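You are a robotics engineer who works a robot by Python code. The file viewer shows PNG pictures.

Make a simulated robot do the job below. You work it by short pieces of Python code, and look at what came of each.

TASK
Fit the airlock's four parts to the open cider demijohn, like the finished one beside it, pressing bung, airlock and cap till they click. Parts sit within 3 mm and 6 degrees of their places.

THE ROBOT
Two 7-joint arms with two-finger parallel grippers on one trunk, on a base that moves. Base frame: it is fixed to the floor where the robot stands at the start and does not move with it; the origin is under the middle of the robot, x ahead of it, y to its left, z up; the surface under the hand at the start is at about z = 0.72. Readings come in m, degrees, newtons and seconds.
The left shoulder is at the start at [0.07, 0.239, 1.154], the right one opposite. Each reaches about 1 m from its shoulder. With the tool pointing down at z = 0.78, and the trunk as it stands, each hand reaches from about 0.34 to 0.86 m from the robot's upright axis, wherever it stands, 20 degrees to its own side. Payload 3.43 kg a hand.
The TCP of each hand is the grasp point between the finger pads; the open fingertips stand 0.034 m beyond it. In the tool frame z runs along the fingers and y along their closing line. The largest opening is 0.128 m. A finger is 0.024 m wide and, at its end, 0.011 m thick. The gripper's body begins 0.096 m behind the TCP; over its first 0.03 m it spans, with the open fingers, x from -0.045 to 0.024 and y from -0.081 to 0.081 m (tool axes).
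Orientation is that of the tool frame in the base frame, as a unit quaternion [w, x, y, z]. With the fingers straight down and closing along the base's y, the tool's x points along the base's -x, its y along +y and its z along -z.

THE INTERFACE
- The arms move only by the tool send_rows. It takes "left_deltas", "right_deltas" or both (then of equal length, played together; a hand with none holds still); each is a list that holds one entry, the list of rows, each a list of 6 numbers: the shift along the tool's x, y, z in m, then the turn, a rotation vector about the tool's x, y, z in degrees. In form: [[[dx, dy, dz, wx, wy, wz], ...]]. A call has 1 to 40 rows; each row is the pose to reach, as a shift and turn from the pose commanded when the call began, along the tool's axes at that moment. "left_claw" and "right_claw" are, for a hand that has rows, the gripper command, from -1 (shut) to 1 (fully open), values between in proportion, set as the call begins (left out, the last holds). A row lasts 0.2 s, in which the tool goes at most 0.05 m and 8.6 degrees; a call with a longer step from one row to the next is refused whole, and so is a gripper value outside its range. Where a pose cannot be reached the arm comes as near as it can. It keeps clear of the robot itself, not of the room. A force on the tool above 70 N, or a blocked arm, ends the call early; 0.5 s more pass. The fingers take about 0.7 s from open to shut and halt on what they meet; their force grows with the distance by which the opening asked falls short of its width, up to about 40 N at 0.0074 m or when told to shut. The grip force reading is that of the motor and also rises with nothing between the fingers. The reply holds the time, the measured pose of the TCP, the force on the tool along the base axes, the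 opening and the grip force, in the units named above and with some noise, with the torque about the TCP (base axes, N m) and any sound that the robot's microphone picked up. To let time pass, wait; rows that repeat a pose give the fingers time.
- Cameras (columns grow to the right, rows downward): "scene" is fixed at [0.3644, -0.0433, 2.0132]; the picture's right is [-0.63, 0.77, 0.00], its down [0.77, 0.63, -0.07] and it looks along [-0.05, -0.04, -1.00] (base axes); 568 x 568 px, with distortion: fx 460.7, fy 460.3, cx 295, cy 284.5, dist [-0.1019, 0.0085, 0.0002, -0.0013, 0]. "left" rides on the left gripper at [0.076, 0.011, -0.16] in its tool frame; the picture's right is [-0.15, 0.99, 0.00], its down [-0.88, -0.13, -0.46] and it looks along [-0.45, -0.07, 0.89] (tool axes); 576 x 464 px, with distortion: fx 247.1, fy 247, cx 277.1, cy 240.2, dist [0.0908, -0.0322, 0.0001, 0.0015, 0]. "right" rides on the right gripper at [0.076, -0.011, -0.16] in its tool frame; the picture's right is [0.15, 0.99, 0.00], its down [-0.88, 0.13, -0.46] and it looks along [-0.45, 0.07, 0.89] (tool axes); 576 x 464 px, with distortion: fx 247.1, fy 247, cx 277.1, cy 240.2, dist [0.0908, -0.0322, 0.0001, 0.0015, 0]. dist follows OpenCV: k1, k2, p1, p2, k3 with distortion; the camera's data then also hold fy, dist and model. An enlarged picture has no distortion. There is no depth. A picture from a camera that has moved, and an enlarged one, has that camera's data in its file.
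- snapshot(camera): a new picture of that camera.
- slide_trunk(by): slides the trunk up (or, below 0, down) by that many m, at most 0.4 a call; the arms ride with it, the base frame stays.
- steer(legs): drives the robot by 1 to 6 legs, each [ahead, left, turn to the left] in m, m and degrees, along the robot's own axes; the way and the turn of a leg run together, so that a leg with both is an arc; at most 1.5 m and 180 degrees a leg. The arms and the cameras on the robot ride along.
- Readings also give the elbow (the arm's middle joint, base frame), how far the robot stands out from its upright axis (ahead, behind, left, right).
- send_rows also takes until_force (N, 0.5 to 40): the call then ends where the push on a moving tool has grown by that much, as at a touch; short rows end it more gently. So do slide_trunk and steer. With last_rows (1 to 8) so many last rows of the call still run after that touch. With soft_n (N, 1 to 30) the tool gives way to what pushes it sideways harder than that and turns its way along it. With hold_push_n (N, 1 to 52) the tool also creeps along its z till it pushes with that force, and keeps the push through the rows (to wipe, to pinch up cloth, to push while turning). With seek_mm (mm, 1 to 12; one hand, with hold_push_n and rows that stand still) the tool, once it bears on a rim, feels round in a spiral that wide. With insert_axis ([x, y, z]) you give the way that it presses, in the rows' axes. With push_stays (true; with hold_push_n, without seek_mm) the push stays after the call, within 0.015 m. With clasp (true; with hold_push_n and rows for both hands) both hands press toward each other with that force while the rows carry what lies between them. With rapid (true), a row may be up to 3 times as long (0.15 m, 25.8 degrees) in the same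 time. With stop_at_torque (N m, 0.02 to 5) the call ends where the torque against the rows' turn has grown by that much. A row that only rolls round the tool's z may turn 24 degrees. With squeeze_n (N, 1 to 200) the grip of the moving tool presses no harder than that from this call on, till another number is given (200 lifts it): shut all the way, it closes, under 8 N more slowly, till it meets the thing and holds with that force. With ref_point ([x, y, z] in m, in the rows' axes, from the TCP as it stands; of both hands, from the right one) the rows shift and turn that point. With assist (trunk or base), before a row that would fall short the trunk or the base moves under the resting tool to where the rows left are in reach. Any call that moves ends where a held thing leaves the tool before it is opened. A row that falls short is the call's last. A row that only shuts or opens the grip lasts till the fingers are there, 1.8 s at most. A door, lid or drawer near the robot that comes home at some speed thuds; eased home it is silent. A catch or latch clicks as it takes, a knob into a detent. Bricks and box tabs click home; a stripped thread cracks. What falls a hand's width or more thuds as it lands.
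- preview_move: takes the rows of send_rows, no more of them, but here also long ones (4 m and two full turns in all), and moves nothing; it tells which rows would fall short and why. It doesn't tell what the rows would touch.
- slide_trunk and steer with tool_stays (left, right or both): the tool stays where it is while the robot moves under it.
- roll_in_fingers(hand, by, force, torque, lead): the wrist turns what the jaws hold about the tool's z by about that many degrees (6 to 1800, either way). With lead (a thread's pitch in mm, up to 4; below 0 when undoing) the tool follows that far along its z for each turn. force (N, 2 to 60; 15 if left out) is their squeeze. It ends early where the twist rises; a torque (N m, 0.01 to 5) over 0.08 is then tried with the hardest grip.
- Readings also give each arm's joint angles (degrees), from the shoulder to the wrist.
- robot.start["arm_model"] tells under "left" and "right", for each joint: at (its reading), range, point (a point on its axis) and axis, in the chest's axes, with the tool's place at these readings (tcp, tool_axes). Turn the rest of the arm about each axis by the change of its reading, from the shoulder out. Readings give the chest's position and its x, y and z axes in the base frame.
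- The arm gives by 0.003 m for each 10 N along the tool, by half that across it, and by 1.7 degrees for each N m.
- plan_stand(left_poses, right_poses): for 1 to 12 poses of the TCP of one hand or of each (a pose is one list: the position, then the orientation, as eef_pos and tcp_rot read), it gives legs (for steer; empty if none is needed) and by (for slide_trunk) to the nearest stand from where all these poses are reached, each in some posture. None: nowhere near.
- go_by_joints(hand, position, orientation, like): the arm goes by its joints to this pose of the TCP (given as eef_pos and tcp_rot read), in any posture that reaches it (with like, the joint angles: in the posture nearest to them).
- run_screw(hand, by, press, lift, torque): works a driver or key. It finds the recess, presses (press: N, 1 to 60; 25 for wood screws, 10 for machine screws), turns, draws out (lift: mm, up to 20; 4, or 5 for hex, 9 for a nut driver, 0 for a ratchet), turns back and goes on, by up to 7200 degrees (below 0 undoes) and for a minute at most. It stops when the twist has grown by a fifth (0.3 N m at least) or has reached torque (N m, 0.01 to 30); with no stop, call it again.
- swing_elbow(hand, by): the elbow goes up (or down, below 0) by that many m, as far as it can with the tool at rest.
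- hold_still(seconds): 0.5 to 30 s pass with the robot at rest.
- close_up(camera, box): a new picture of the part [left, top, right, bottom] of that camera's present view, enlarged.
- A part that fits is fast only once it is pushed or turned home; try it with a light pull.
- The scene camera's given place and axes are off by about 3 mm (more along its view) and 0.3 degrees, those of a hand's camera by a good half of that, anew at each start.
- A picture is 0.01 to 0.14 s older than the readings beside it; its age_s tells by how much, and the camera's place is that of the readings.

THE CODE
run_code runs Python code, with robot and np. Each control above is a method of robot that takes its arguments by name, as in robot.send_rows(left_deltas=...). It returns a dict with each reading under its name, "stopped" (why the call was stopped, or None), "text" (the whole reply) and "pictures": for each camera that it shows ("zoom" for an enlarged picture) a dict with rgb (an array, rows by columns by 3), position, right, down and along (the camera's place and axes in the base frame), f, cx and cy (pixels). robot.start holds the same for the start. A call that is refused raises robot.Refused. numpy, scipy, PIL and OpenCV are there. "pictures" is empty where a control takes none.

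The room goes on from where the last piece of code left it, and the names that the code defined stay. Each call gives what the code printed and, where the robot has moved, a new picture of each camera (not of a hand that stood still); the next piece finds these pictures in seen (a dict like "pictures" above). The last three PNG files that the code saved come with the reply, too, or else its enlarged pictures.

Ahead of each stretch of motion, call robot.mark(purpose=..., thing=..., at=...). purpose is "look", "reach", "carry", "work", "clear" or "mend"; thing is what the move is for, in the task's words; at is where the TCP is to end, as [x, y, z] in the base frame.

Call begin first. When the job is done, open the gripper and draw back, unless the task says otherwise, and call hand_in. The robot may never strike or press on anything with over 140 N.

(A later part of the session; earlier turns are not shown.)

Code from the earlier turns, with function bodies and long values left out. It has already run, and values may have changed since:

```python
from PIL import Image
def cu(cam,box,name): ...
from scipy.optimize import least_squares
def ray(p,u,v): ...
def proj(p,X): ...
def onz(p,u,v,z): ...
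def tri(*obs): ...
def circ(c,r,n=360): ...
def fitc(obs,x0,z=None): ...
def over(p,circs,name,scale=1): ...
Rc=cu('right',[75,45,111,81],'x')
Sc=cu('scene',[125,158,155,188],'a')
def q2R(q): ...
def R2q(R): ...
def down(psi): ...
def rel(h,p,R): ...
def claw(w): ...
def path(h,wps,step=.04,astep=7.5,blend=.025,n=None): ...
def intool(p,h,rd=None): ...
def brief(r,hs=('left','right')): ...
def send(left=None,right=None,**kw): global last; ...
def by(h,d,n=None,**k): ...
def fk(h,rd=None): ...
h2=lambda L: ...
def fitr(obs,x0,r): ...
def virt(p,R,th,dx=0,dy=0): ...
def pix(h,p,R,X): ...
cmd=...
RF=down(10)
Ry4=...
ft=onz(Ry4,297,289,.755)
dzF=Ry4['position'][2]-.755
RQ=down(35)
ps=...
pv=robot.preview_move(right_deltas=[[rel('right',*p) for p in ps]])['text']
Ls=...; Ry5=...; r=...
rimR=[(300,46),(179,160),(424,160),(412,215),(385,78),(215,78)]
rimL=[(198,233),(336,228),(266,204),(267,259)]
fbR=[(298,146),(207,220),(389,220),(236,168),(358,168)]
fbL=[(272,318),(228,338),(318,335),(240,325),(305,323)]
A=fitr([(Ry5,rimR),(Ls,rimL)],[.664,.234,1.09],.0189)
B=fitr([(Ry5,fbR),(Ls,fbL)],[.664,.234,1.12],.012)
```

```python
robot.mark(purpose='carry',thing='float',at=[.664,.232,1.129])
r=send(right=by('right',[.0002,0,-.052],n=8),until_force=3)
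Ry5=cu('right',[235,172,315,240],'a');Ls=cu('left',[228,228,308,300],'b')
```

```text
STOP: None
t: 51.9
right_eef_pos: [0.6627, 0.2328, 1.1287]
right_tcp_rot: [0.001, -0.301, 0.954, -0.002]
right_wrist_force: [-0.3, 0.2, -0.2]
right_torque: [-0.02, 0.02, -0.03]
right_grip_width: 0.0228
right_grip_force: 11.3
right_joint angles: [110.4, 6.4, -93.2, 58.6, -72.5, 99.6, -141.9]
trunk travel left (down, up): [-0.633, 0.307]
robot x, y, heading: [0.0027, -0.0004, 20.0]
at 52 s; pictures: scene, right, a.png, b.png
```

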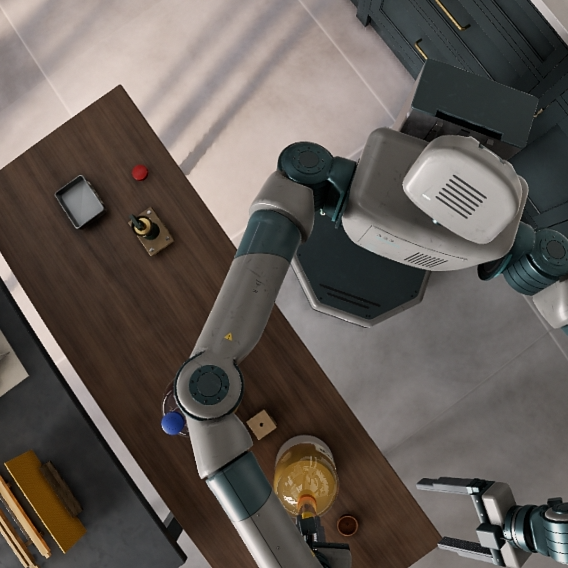

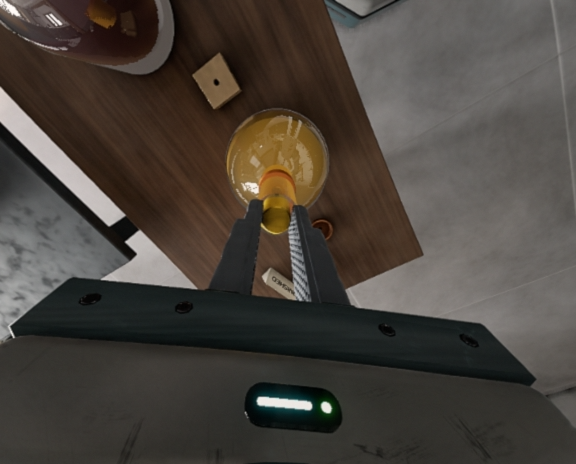

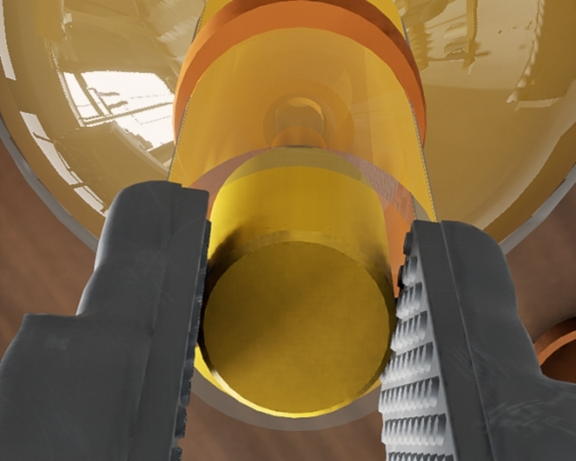

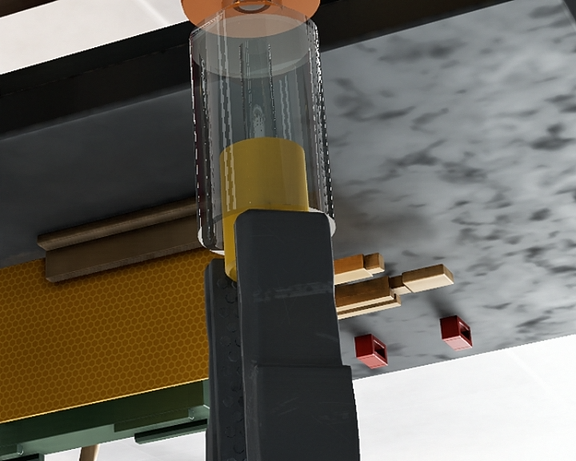

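```python
robot.mark(purpose='clear',thing='float',at=[.663,.233,1.129])
r=send(right=[cmd['right']],right_claw=claw(.033))
Ry5=cu('right',[235,172,315,240],'a');Ls=cu('left',[228,215,308,287],'b')
```

```text
STOP: None
t: 52.5
right_eef_pos: [0.6629, 0.2324, 1.1285]
right_tcp_rot: [0.001, -0.301, 0.954, -0.002]
right_wrist_force: [0.0, -0.6, 0.7]
right_mean force: [0.3, -0.12, 0.01]
right_torque: [-0.02, -0.01, -0.02]
right_grip_width: 0.0332
right_grip_force: 0.0
right_joint angles: [110.4, 6.4, -93.2, 58.6, -72.5, 99.7, -142.0]
trunk travel left (down, up): [-0.633, 0.307]
robot x, y, heading: [0.0027, -0.0004, 20.0]
at 53 s; pictures: scene, right, a.png, b.png
```

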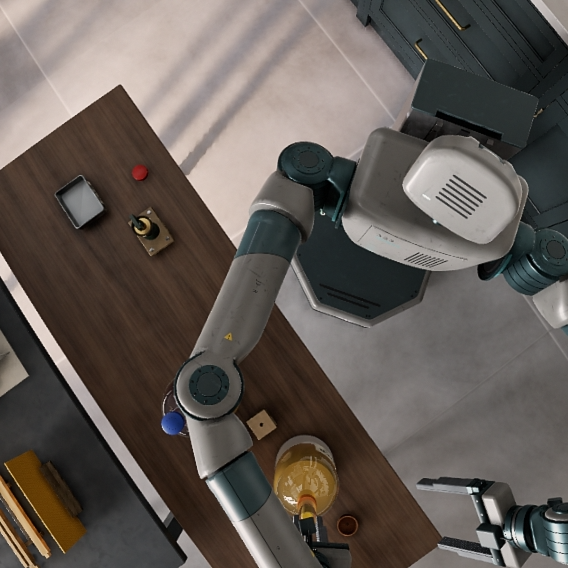

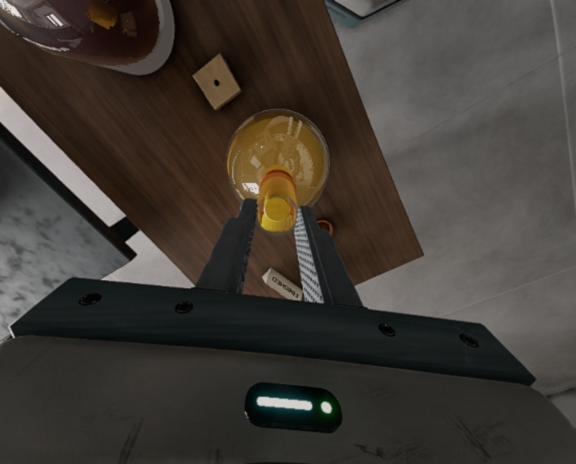

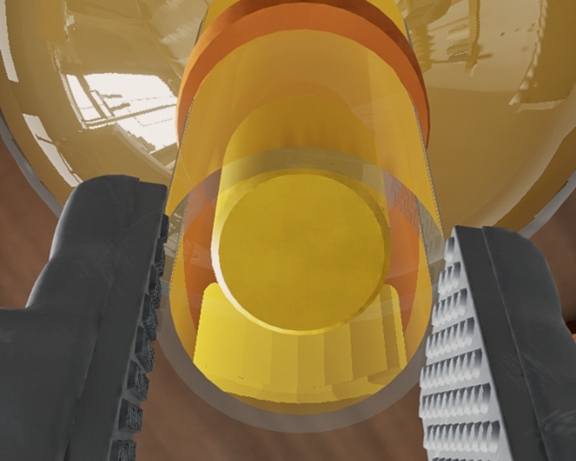

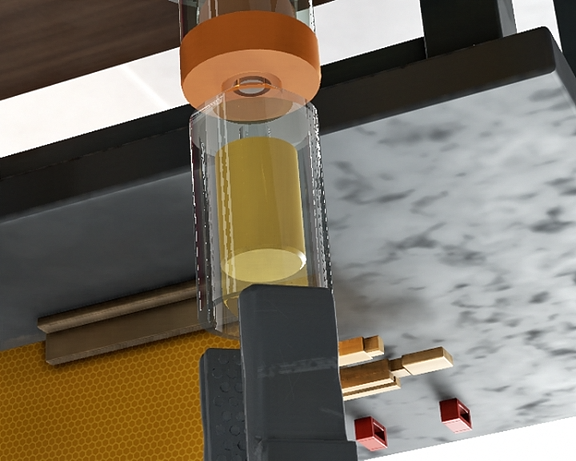

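```python
print('float top',tri((Ry5,301,252),(Ls,263,264)),'rim',fitr([(Ry5,[(301,149),(301,432),(161,290),(400,390),(200,390),(400,190)])],[.664,.234,1.09],.0189),fitr([(Ry5,[(301,168),(301,335),(211,252),(391,252)])],[.664,.234,1.07],.012))
print(onz(Rc,275,229,.736),onz(Sc,277.3,271.3,.736))
RC=down(-12)
ps=path('right',[([.662,.228,1.19],RQ),([.55,.0,1.19],down(25)),([.46,-.36,1.12],down(8)),([.335,-.645,1.02],down(-10)),([.330,-.654,.82],RC)],blend=.03,step=.044)
pv=robot.preview_move(right_deltas=[[rel('right',*p) for p in ps]])['text'];print(pv,len(ps),np.array([p for p,_ in ps[:4]]))
if 'every row' in pv:
    robot.mark(purpose='reach',thing='cap',at=[.330,-.654,.758])
    r=send(right=ps,right_claw=claw(.07))
    Rc2=cu('right',[205,160,345,272],'a');Ls=cu('left',[228,215,308,287],'b');Sn3=cu('scene',[286,492,330,536],'c')
```

```text
float top (array([0.6649, 0.2322, 1.0768]), [0.0015, 0.0015]) rim (array([0.6651, 0.2329, 1.087 ]), np.float64(0.46)) (array([0.6643, 0.2317, 1.075 ]), np.float64(0.12))
[ 0.3334 -0.6551  0.736 ] [ 0.3274 -0.6507  0.736 ]
right hand would fall short: row 16, 17, 18, 19, 20, 21, 22, 23, 24, 25, 26, 27, 28, 29, 30 (row 16: joint 1, 6 at its end (1 is at the shoulder); short by 0.005 m and 0.0 degrees; another posture of the arm reaches the last pose; with assist the robot looks for a place from which the rows are in reach) 30 [[0.6632 0.2316 1.1445]
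 [0.6593 0.2229 1.1724]
 [0.6464 0.1964 1.188 ]
 [0.628  0.1589 1.19  ]]
at 53 s; pictures: scene
```

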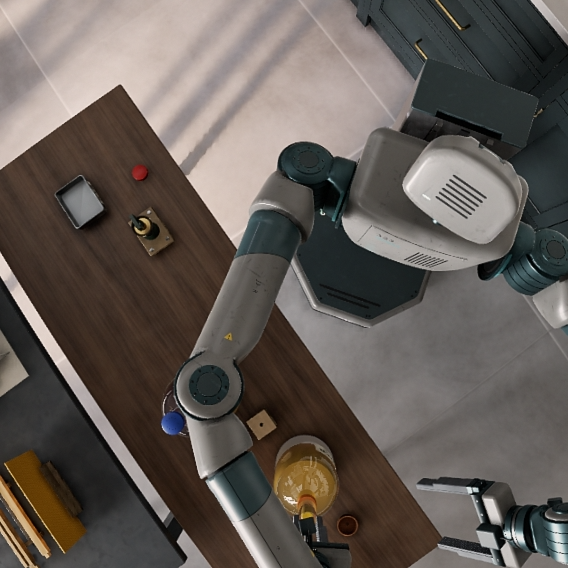

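```python
for W in ([([.56,.02,1.17],down(25)),([.53,-.34,1.03],down(8)),([.34,-.645,.98],down(-10))],[([.57,.04,1.16],down(25)),([.55,-.25,1.0],down(12)),([.50,-.48,.97],down(0)),([.335,-.65,.96],down(-10))]):
    ps=path('right',[([.662,.228,1.185],RQ)]+W+[([.330,-.654,.82],RC)],blend=.028,step=.044)
    pv=robot.preview_move(right_deltas=[[rel('right',*p) for p in ps]])['text'];print(pv,len(ps))
    if 'every row' in pv: break
if 'every row' in pv:
    robot.mark(purpose='reach',thing='cap',at=[.330,-.654,.758])
    r=send(right=ps,right_claw=claw(.07))
    Rc2=cu('right',[205,160,345,272],'a');Ls=cu('left',[228,215,308,287],'b');Sn3=cu('scene',[286,492,330,536],'c')
```

```text
every row is in reach 30
STOP: None
t: 59.7
right_eef_pos: [0.3309, -0.656, 0.8218]
right_tcp_rot: [0.002, 0.104, 0.995, -0.001]
right_wrist_force: [0.5, -0.9, -0.5]
right_torque: [-0.04, -0.03, 0.04]
right_grip_width: 0.0698
right_grip_force: 0.0
right_joint angles: [94.5, 134.4, -105.4, 110.0, -97.3, 79.4, -171.3]
trunk travel left (down, up): [-0.633, 0.307]
robot x, y, heading: [0.0027, -0.0003, 20.0]
at 60 s; pictures: scene, right, a.png, b.png, c.png
```

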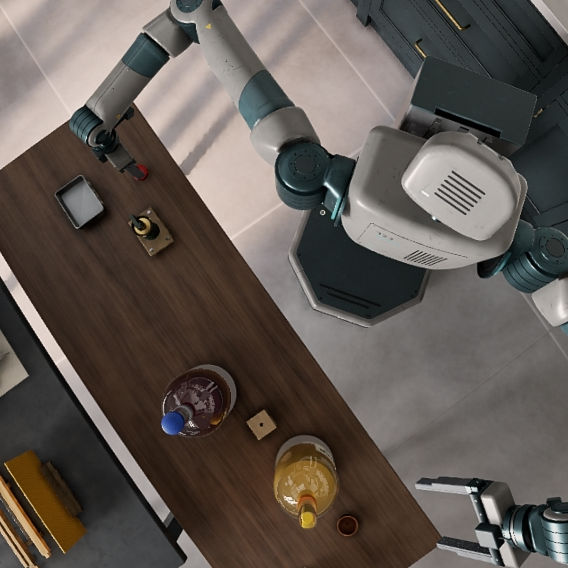

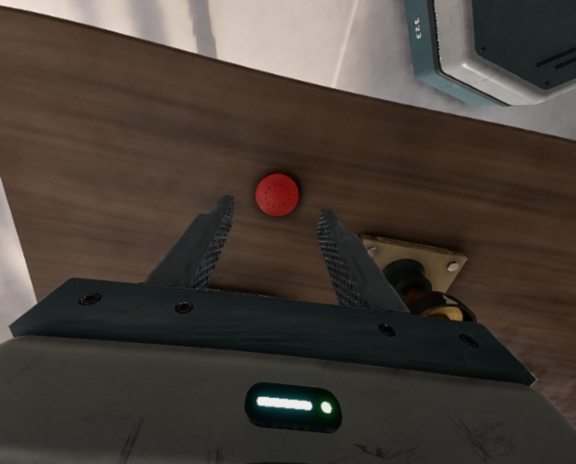

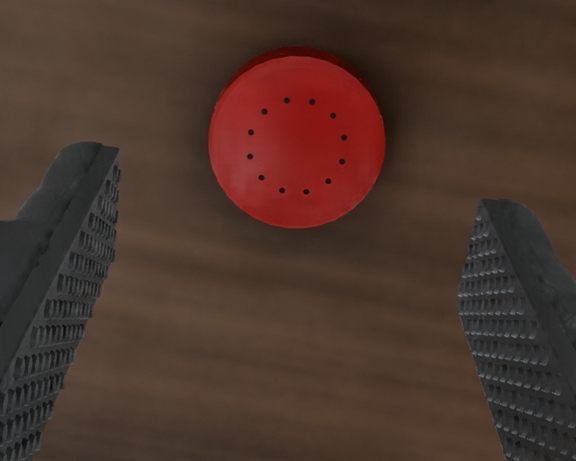

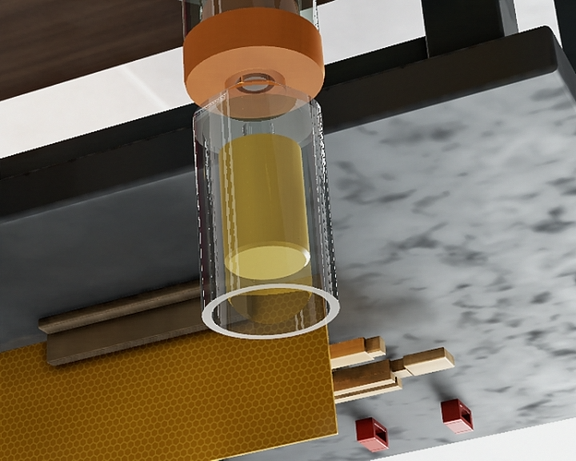

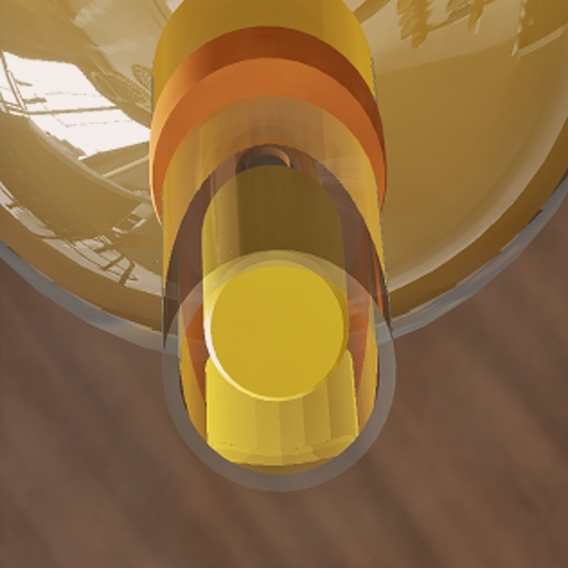

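```python
print(tri((Rc,275,229),(Rc2,297,146.3)))
c2=[(297,56),(208,142),(297,228),(386,142)]
print(fitc([(Rc,[(230,43),(119,170),(330,411),(441,290),(380,128),(180,330)]),(Rc2,c2)],[.33,-.655,.022,.733]))
print(fitc([(Rc,[(485,300),(375,418),(450,390),(460,195)]),(Rc2,[(297,46),(240,68),(355,68)])],[.33,-.655,.022,.72]))
for z in(.731,.733,.735):print(fitc([(Rc2,c2)],[.33,-.655,.022],z),onz(Rc2,297,56,z)-onz(Rc2,297,46,.72))
zt=Rc2['position'][2]-.194
F=[onz(Rc2,*uv,zt) for uv in[(119,149),(114,252),(482,199),(457,302)]];print(np.mean(F,0),Rc2['position']+RC.apply([-.0752,.011,.194]))
```

```text
(array([ 0.3323, -0.656 ,  0.7333]), [0.0012, 0.0012])
(array([ 0.3326, -0.6561,  0.0221,  0.7323]), np.float64(0.87))
(array([ 0.3324, -0.6555,  0.0237,  0.726 ]), np.float64(0.42))
(array([ 0.3317, -0.6554,  0.0223]), np.float64(0.06)) [0.0001 0.     0.011 ]
(array([ 0.3311, -0.6554,  0.0221]), np.float64(0.06)) [-0.0004  0.      0.013 ]
(array([ 0.3305, -0.6553,  0.0219]), np.float64(0.06)) [-0.0008  0.0001  0.015 ]
[ 0.3316 -0.6557  0.7865] [ 0.3305 -0.6551  0.7865]
at 60 s; pictures: none, as the robot has not moved
```

```python
RC=down(-16)
ps=path('right',[([.3305,-.6542,.7555],RC)],n=5)
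pv=robot.preview_move(right_deltas=[[rel('right',*p) for p in ps]])['text'];print(pv)
if 'every row' in pv:
    robot.mark(purpose='reach',thing='cap',at=[.3305,-.654,.756])
    r=send(right=ps)
    if not r['stopped'] and abs(r['right_wrist_force'][2])<3:
        r=send(right=[cmd['right']],right_claw=-1,squeeze_n=32)
        Rc3=cu('right',[220,175,330,263],'a')
```

```text
every row is in reach
STOP: None
t: 61.2
right_eef_pos: [0.332, -0.6552, 0.7565]
right_tcp_rot: [-0.002, 0.139, 0.99, 0.001]
right_wrist_force: [-0.5, -0.2, 0.2]
right_torque: [0.0, -0.02, 0.02]
right_grip_width: 0.0698
right_grip_force: 0.0
right_joint angles: [99.0, 132.9, -116.1, 106.3, -101.7, 73.4, -167.4]
trunk travel left (down, up): [-0.633, 0.307]
robot x, y, heading: [0.0027, -0.0004, 20.0]
STOP: None
t: 62.5
right_eef_pos: [0.3318, -0.6548, 0.7563]
right_tcp_rot: [-0.001, 0.14, 0.99, 0.0]
right_wrist_force: [-0.7, -0.5, 0.6]
right_mean force: [-0.01, -0.02, 0.04]
right_torque: [0.0, -0.01, 0.02]
right_grip_width: 0.0431
right_grip_force: 31.3
right_joint angles: [98.9, 132.9, -116.1, 106.5, -101.8, 73.2, -167.2]
trunk travel left (down, up): [-0.633, 0.307]
robot x, y, heading: [0.0027, -0.0004, 20.0]
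at 63 s; pictures: scene, right, a.png
```

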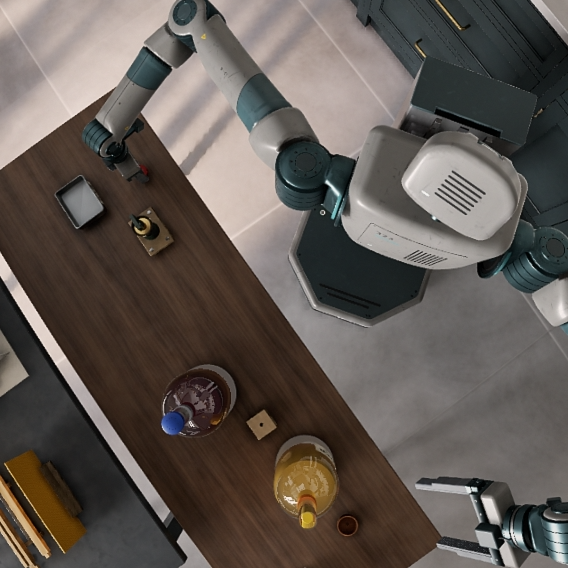

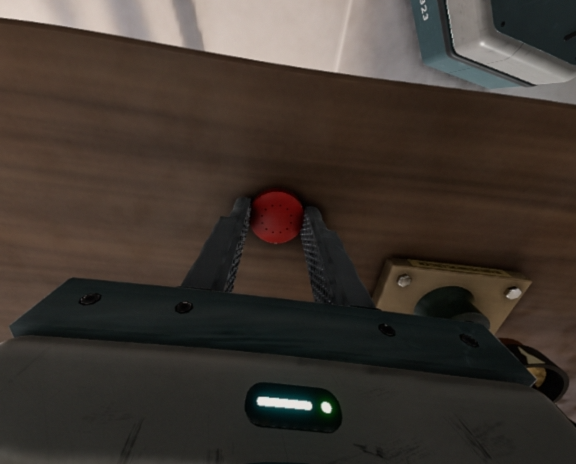

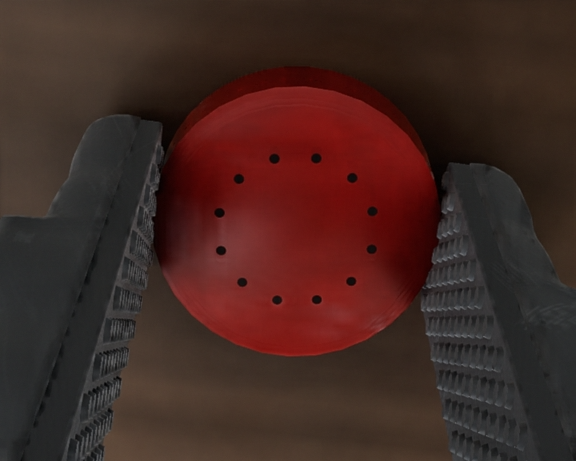

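```python
c3=[(296,87),(154,220),(296,355),(438,220)]
print(fitc([(Rc3,c3)],[.33,-.655,.022],.7315),fitr([(Rc3,c3)],[.33,-.655,.73],.0221),Rc3['position'])
ps=path('right',[([.34,-.645,.98],down(-12)),([.53,-.34,1.03],down(8)),([.56,.02,1.175],down(25)),([.66,.225,1.18],RQ),([.664,.234,1.16],RQ)],blend=.03,step=.044)
pv=robot.preview_move(right_deltas=[[rel('right',*p) for p in ps]])['text'];print(pv,len(ps))
if 'every row' in pv:
    robot.mark(purpose='carry',thing='cap',at=[.664,.233,1.122])
    r=send(right=ps)
    Rc4=cu('right',[225,165,325,248],'a');Ls=cu('left',[228,228,308,300],'b')
```

```text
(array([ 0.3301, -0.6566,  0.0218]), np.float64(0.13)) (array([ 0.3313, -0.6567,  0.7286]), np.float64(0.13)) [ 0.2566 -0.6461  0.916 ]
every row is in reach 30
STOP: None
t: 69.9
right_eef_pos: [0.6644, 0.2321, 1.1596]
right_tcp_rot: [0.002, -0.3, 0.954, -0.001]
right_wrist_force: [0.2, -0.5, 0.2]
right_torque: [0.02, -0.01, -0.02]
right_grip_width: 0.0431
right_grip_force: 30.8
right_joint angles: [111.6, 4.9, -90.3, 54.1, -73.4, 103.4, -143.9]
trunk travel left (down, up): [-0.633, 0.307]
robot x, y, heading: [0.0027, -0.0003, 20.0]
at 70 s; pictures: scene, right, a.png, b.png
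```

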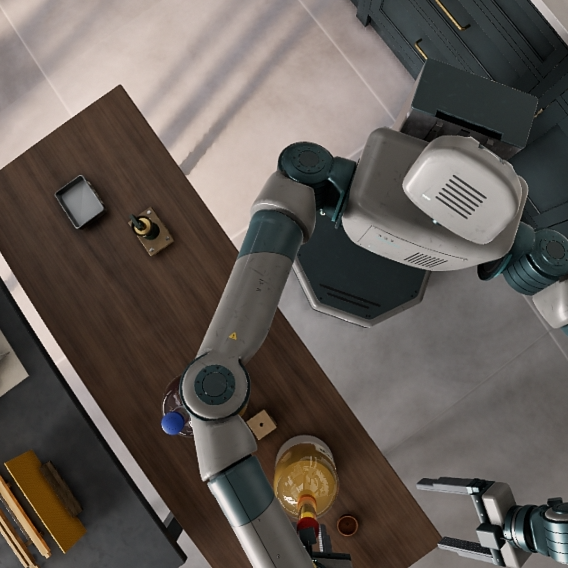

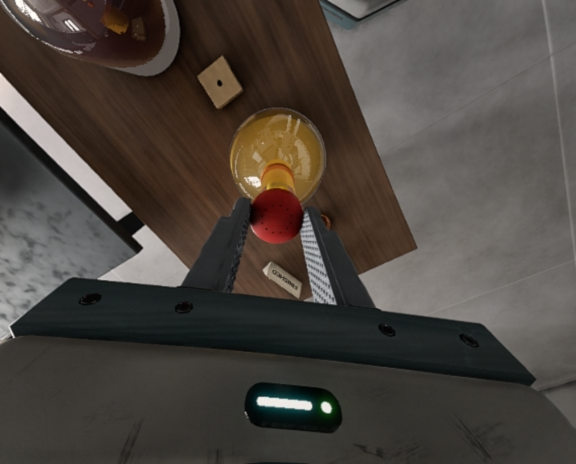

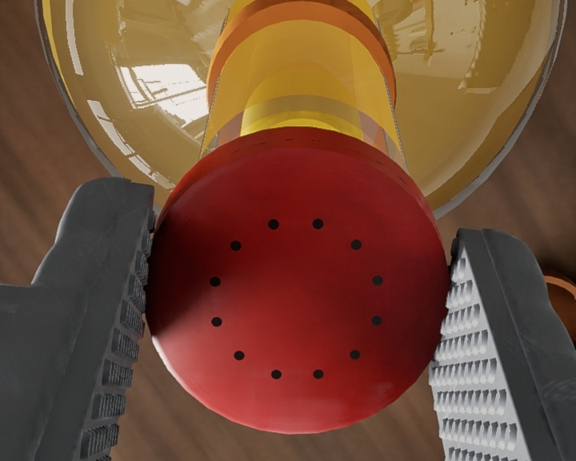

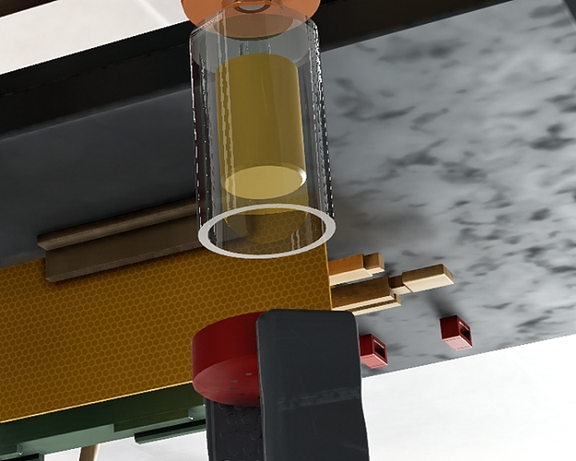

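```python
Rc5=cu('right',[247,165,307,213],'x');Image.open('x.png').resize((1152,922),Image.BICUBIC).save('a.png')
rimR=[(301,94),(225,128),(380,128)]
cbR=[(298,126),(200,162),(400,165)]
cbL=[(255,313),(191,347),(215,323)]
ctR=[(297,434),(145,290),(448,290),(296,147)]
ctL=[(192,383),(215,364),(258,353)]
A=fitr([(Rc4,rimR),(Ls,rimL)],[.664,.234,1.09],.0189);B=fitr([(Rc4,cbR),(Ls,cbL)],[.664,.234,1.12],.0221);C=fitr([(Rc4,ctR),(Ls,ctL)],[.664,.234,1.135],.0221);print(A,B,C)
print('R only',fitc([(Rc4,ctR)],[.664,.234,.022],Rc4['position'][2]-.1855),fitc([(Rc4,rimR)],[.664,.234,.019],1.092))
def fitxy(p,pts,r,z,x0=(.664,.233)):
    return least_squares(lambda x:np.array([np.hypot(*(onz(p,u,v,z)[:2]-x))-r for u,v in pts])*1e3,x0).x
print('R',fitxy(Rc4,rimR,.0188,1.092),fitxy(Rc4,ctR,.022,Rc4['position'][2]-.1855))
a=fitxy(Ls,rimL,.0189,1.0945);print('L rim',a)
over(Ls,[((*a,1.0945),.0189),((*a,1.1245),.0221),((*a,1.136),.0221)],'b',2)
```

```text
(array([0.664 , 0.2332, 1.0938]), np.float64(0.87)) (array([0.6643, 0.2324, 1.1247]), np.float64(0.8)) (array([0.6645, 0.2322, 1.1352]), np.float64(0.72))
R only (array([0.6641, 0.2319, 0.0221]), np.float64(0.19)) (array([0.6625, 0.2315, 0.0176]), np.float64(0.0))
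R [0.6636 0.2326] [0.6641 0.2319]
L rim [0.6634 0.2351]
at 70 s; pictures: x.png, a.png, b.png
```

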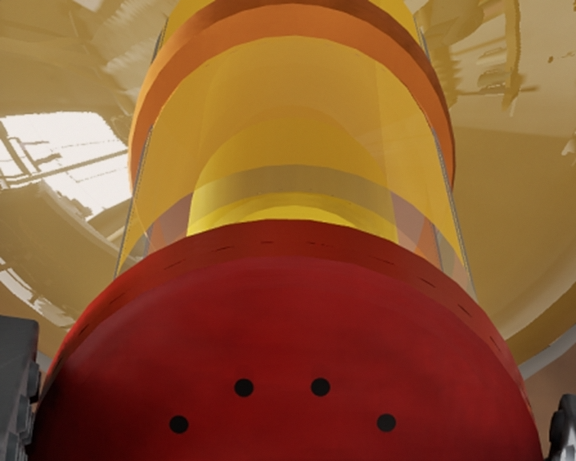

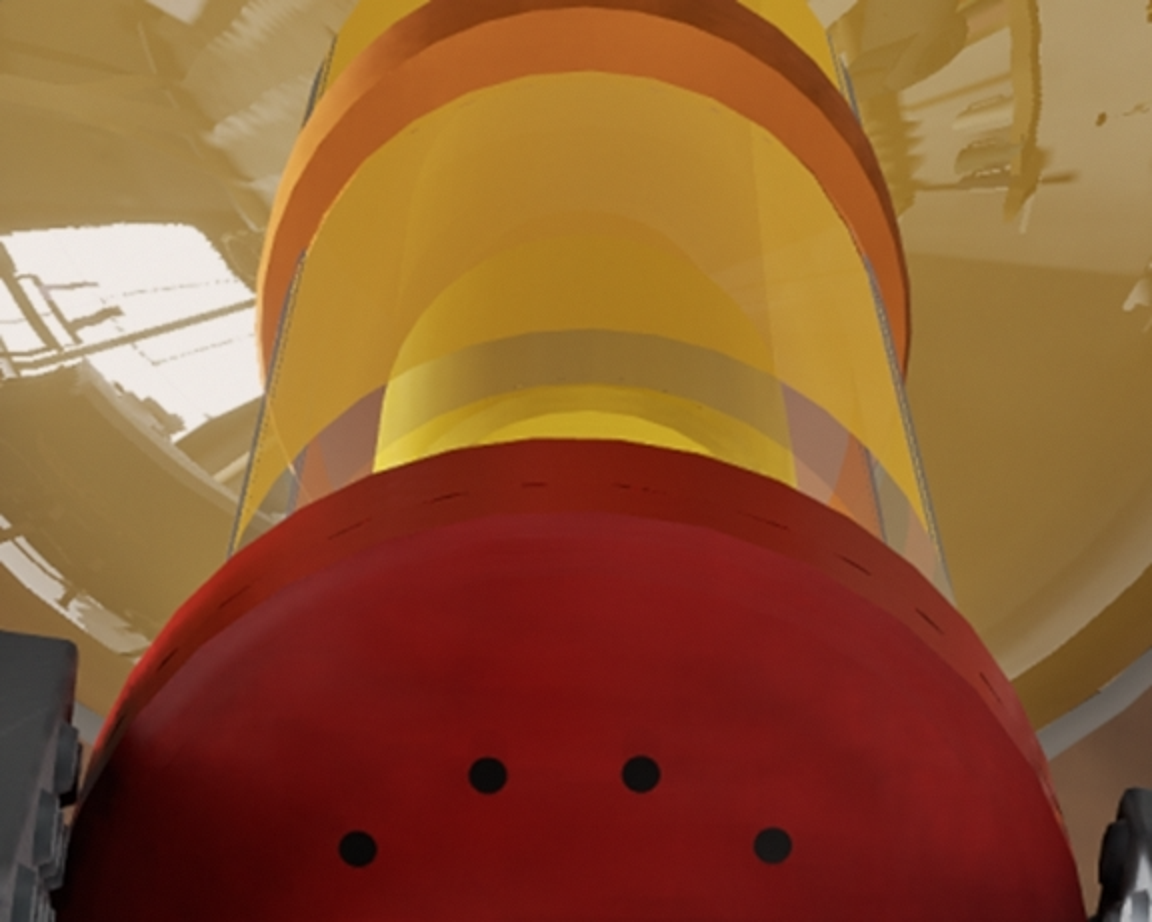

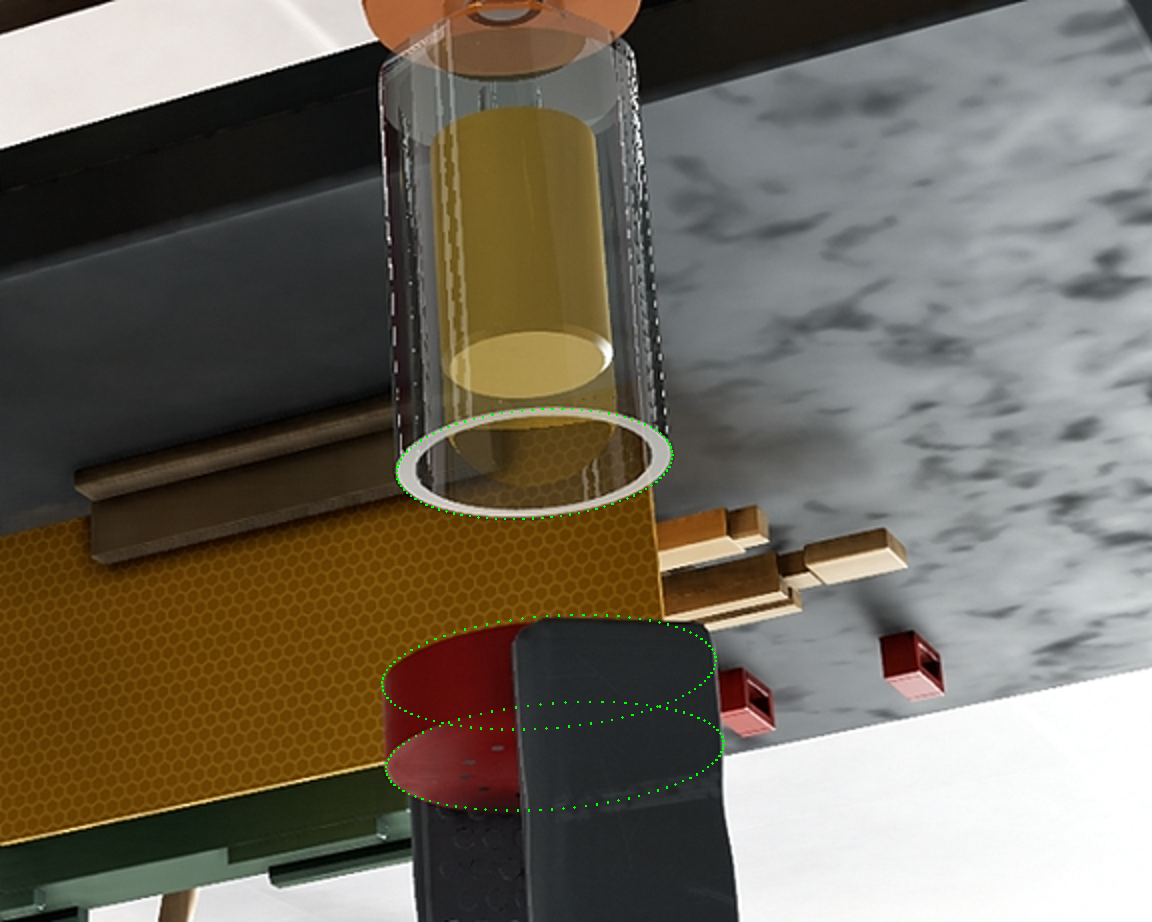

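```python
robot.mark(purpose='carry',thing='cap',at=[.664,.233,1.121])
r=send(right=by('right',[0,0,-.043],n=9),until_force=7)
Rc4=cu('right',[225,165,325,248],'a');Ls=cu('left',[228,215,308,287],'b')
```

```text
STOP: stopped in row 9 (right hand): the force on the tool changed by as much as was asked; the commanded pose now lies on the row's line, as far along as the tool got
t: 72.6
right_eef_pos: [0.664, 0.2324, 1.1238]
right_tcp_rot: [0.001, -0.301, 0.954, 0.0]
right_wrist_force: [0.5, 2.2, 0.6]
right_torque: [0.04, -0.01, -0.03]
right_grip_width: 0.0431
right_grip_force: 31.6
right_joint angles: [108.9, 6.7, -90.8, 59.0, -74.7, 100.5, -141.4]
trunk travel left (down, up): [-0.633, 0.307]
robot x, y, heading: [0.0027, -0.0003, 20.0]
stopped in row 9 (right hand): the force on the tool changed by as much as was asked; the commanded pose now lies on the row's line, as far along as the tool got
at 73 s; pictures: scene, right, a.png, b.png
```

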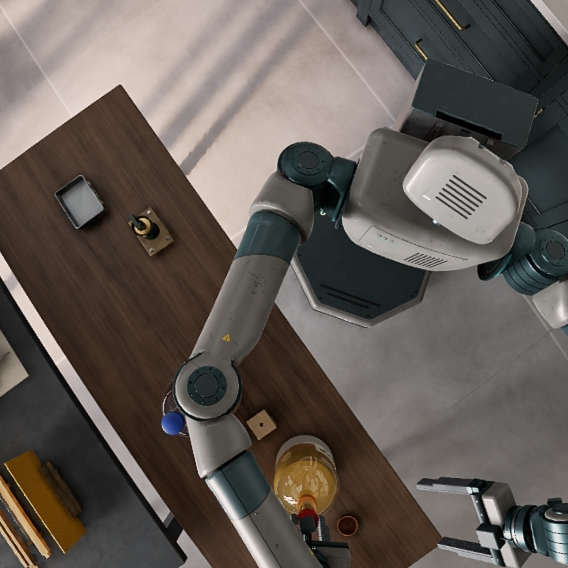

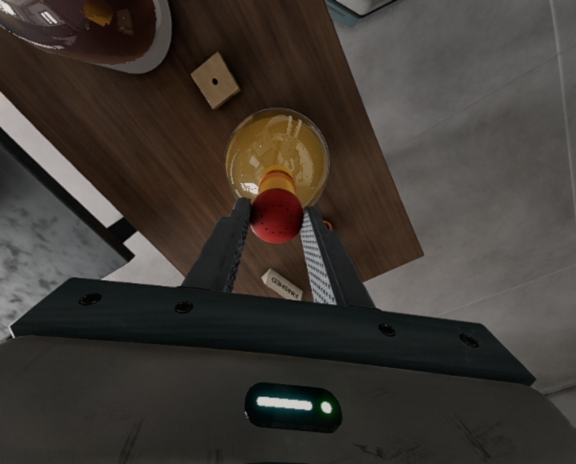

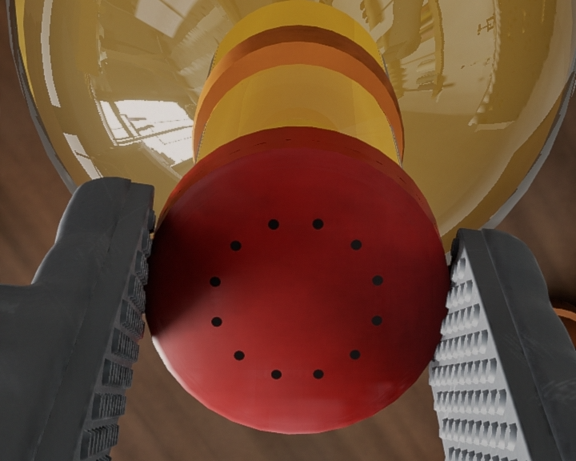

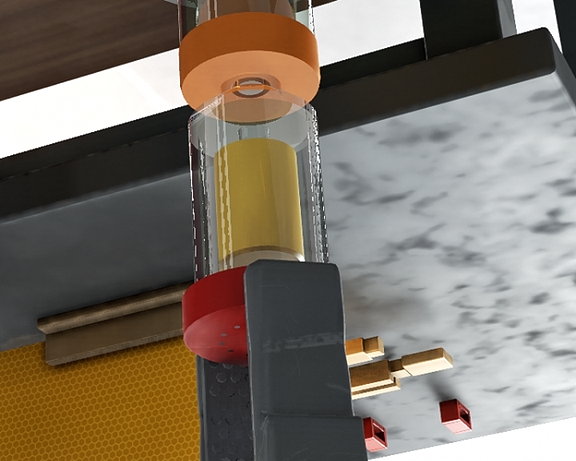

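```python
robot.mark(purpose='work',thing='cap',at=[.664,.233,1.122])
r=send(right=by('right',[0,.0005,-.010],n=6),until_force=22)
Rc4=cu('right',[225,165,325,248],'a');Ls=cu('left',[228,215,308,287],'b')
```

```text
STOP: None
t: 74.1
right_eef_pos: [0.6637, 0.233, 1.1226]
right_tcp_rot: [0.005, -0.301, 0.954, 0.001]
right_wrist_force: [3.2, 2.4, 18.8]
right_torque: [-0.04, -0.06, 0.07]
right_grip_width: 0.0431
right_grip_force: 31.3
right_joint angles: [108.7, 6.7, -90.8, 59.2, -75.1, 100.1, -141.3]
trunk travel left (down, up): [-0.633, 0.307]
robot x, y, heading: [0.0028, -0.0003, 20.0]
heard: snap
at 74 s; pictures: scene, a.png, b.png
```

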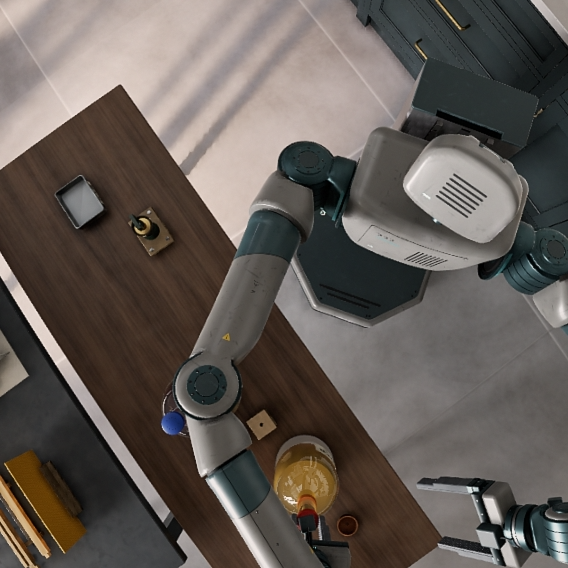

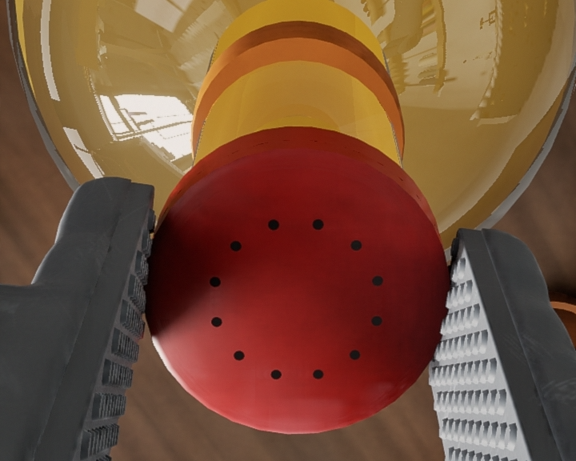

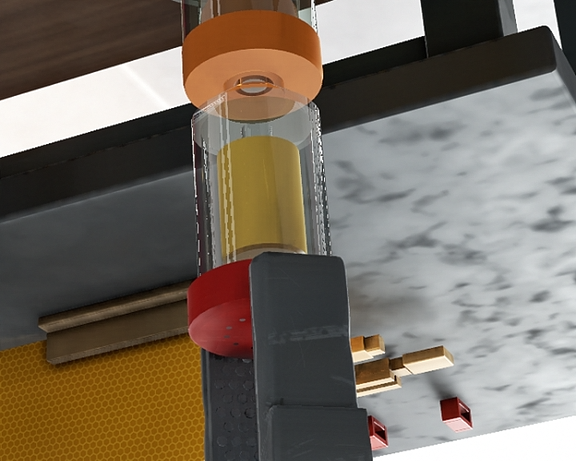

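```python
robot.mark(purpose='work',thing='cap',at=[.664,.233,1.123])
r=send(right=by('right',[0,0,.0113],n=4))
Ls=cu('left',[228,215,308,287],'b')
```

```text
STOP: None
t: 75.0
right_eef_pos: [0.6639, 0.2332, 1.1226]
right_tcp_rot: [0.003, -0.301, 0.954, 0.0]
right_wrist_force: [1.7, 1.8, 0.8]
right_torque: [0.09, -0.1, 0.04]
right_grip_width: 0.0431
right_grip_force: 31.5
right_joint angles: [108.8, 6.7, -90.7, 59.2, -74.9, 100.4, -141.3]
trunk travel left (down, up): [-0.633, 0.307]
robot x, y, heading: [0.0027, -0.0004, 20.0]
at 75 s; pictures: scene, b.png
```

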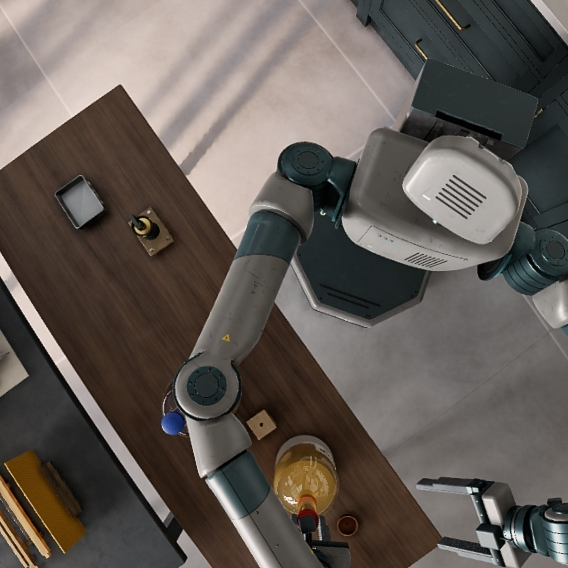

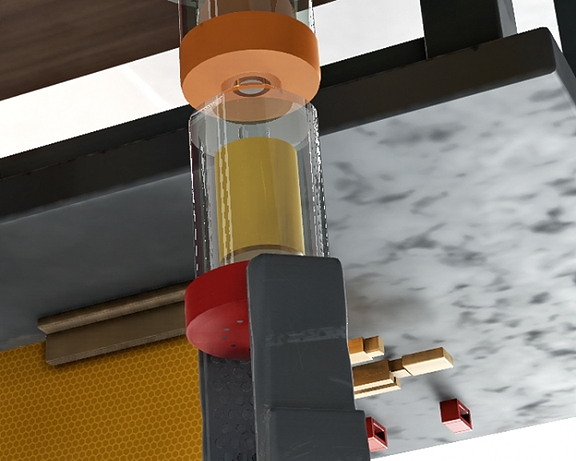

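```python
r=send(right=by('right',[0,0,.003],n=2))
```

```text
STOP: None
t: 75.7
right_eef_pos: [0.6625, 0.2324, 1.127]
right_tcp_rot: [0.0, -0.3, 0.954, -0.001]
right_wrist_force: [0.8, 0.6, -0.9]
right_torque: [-0.01, -0.05, -0.01]
right_grip_width: 0.0431
right_grip_force: 31.5
right_joint angles: [109.1, 6.5, -90.6, 58.6, -74.7, 100.9, -141.5]
trunk travel left (down, up): [-0.633, 0.307]
robot x, y, heading: [0.0027, -0.0004, 20.0]
heard: pop
at 76 s; pictures: scene, right
```

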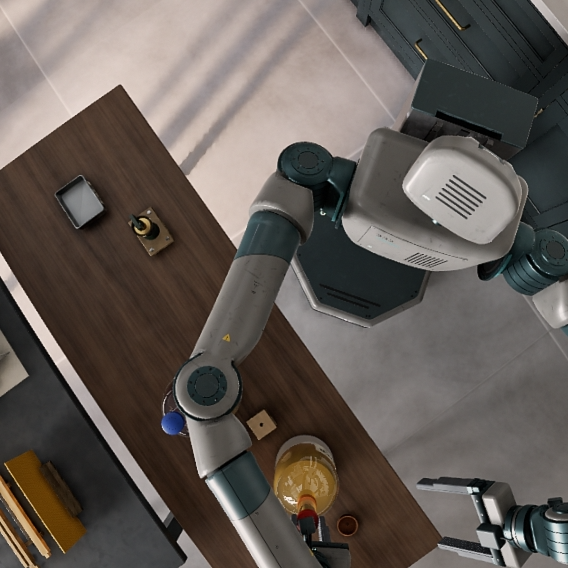

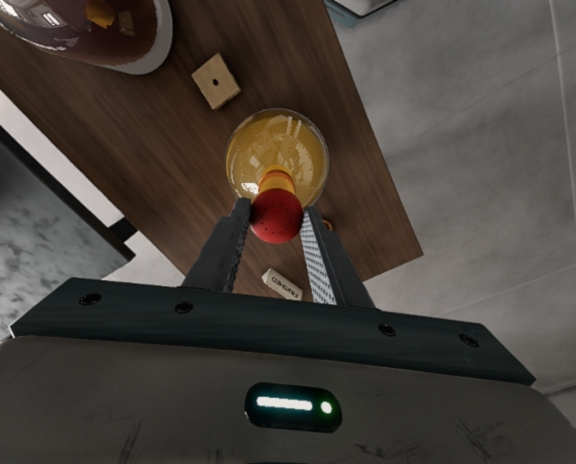

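```python
Lp=cu('left',[228,215,308,287],'x')
im=Image.new('RGB',(1200,1300))
for i,p in enumerate((Ls,Lp)): im.paste(Image.fromarray(p['rgb']).crop((160,0,360,433)).resize((600,1300),Image.BICUBIC),(600*i,0))
im.save('a.png');Lq=cu('left',[240,205,285,245],'b')
```

```text
at 76 s; pictures: x.png, a.png, b.png
```

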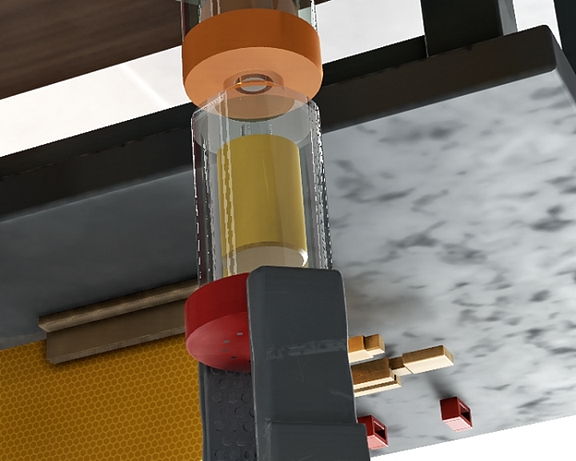

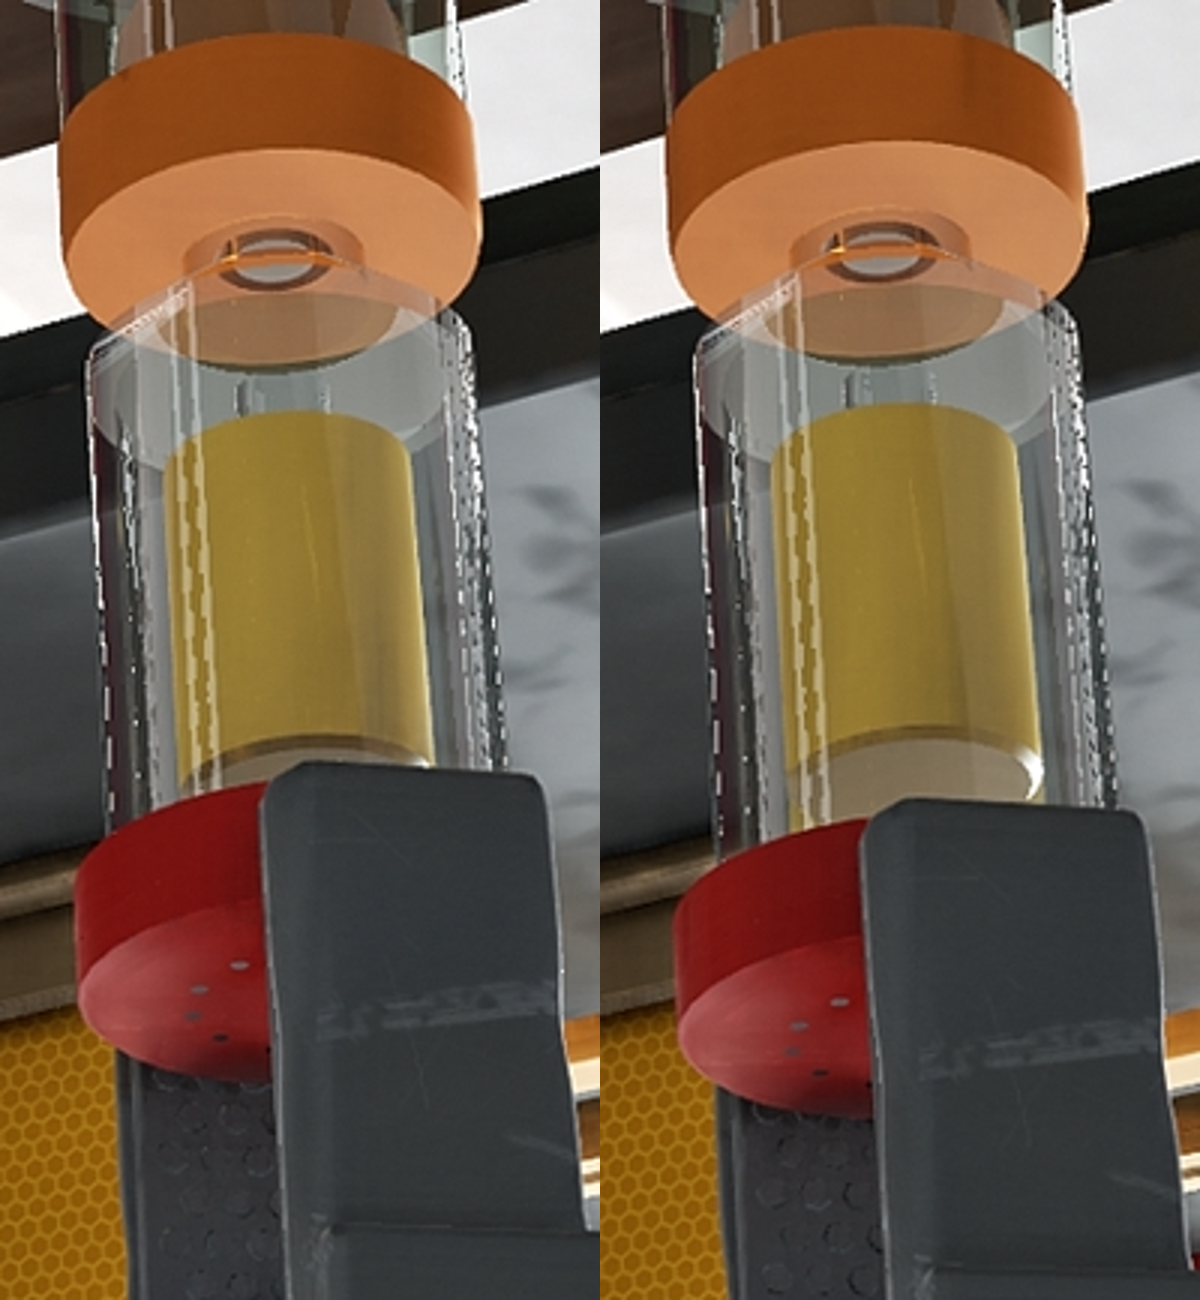

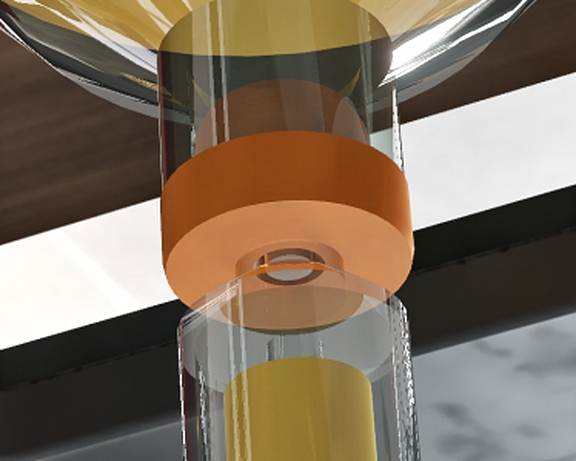

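```python
print(cmd['right'][0])
robot.mark(purpose='mend',thing='cap',at=[.664,.2335,1.1226])
r=send(right=by('right',[.0005,.0005,.012],n=3))
z=cmd['right'][0][2]
r=send(right=by('right',[.0002,.0002,1.111-z],n=9),until_force=26)
Ls=cu('left',[228,215,308,287],'b')
```

```text
[0.664  0.2329 1.1281]
STOP: None
t: 76.7
right_eef_pos: [0.6624, 0.2332, 1.1391]
right_tcp_rot: [0.0, -0.3, 0.954, 0.0]
right_wrist_force: [-0.4, 1.4, 0.2]
right_torque: [-0.01, -0.01, 0.04]
right_grip_width: 0.0431
right_grip_force: 30.9
right_joint angles: [109.9, 5.9, -90.2, 57.0, -74.4, 101.9, -142.3]
trunk travel left (down, up): [-0.633, 0.307]
robot x, y, heading: [0.0027, -0.0004, 20.0]
STOP: None
t: 78.7
right_eef_pos: [0.6626, 0.2325, 1.1223]
right_tcp_rot: [0.005, -0.301, 0.954, 0.001]
right_wrist_force: [1.2, 0.1, 22.4]
right_torque: [-0.03, 0.02, 0.02]
right_grip_width: 0.0431
right_grip_force: 31.4
right_joint angles: [108.5, 6.7, -90.5, 59.0, -75.4, 100.2, -141.3]
trunk travel left (down, up): [-0.633, 0.307]
robot x, y, heading: [0.0028, -0.0003, 20.0]
heard: snap
at 79 s; pictures: scene, right, b.png
```

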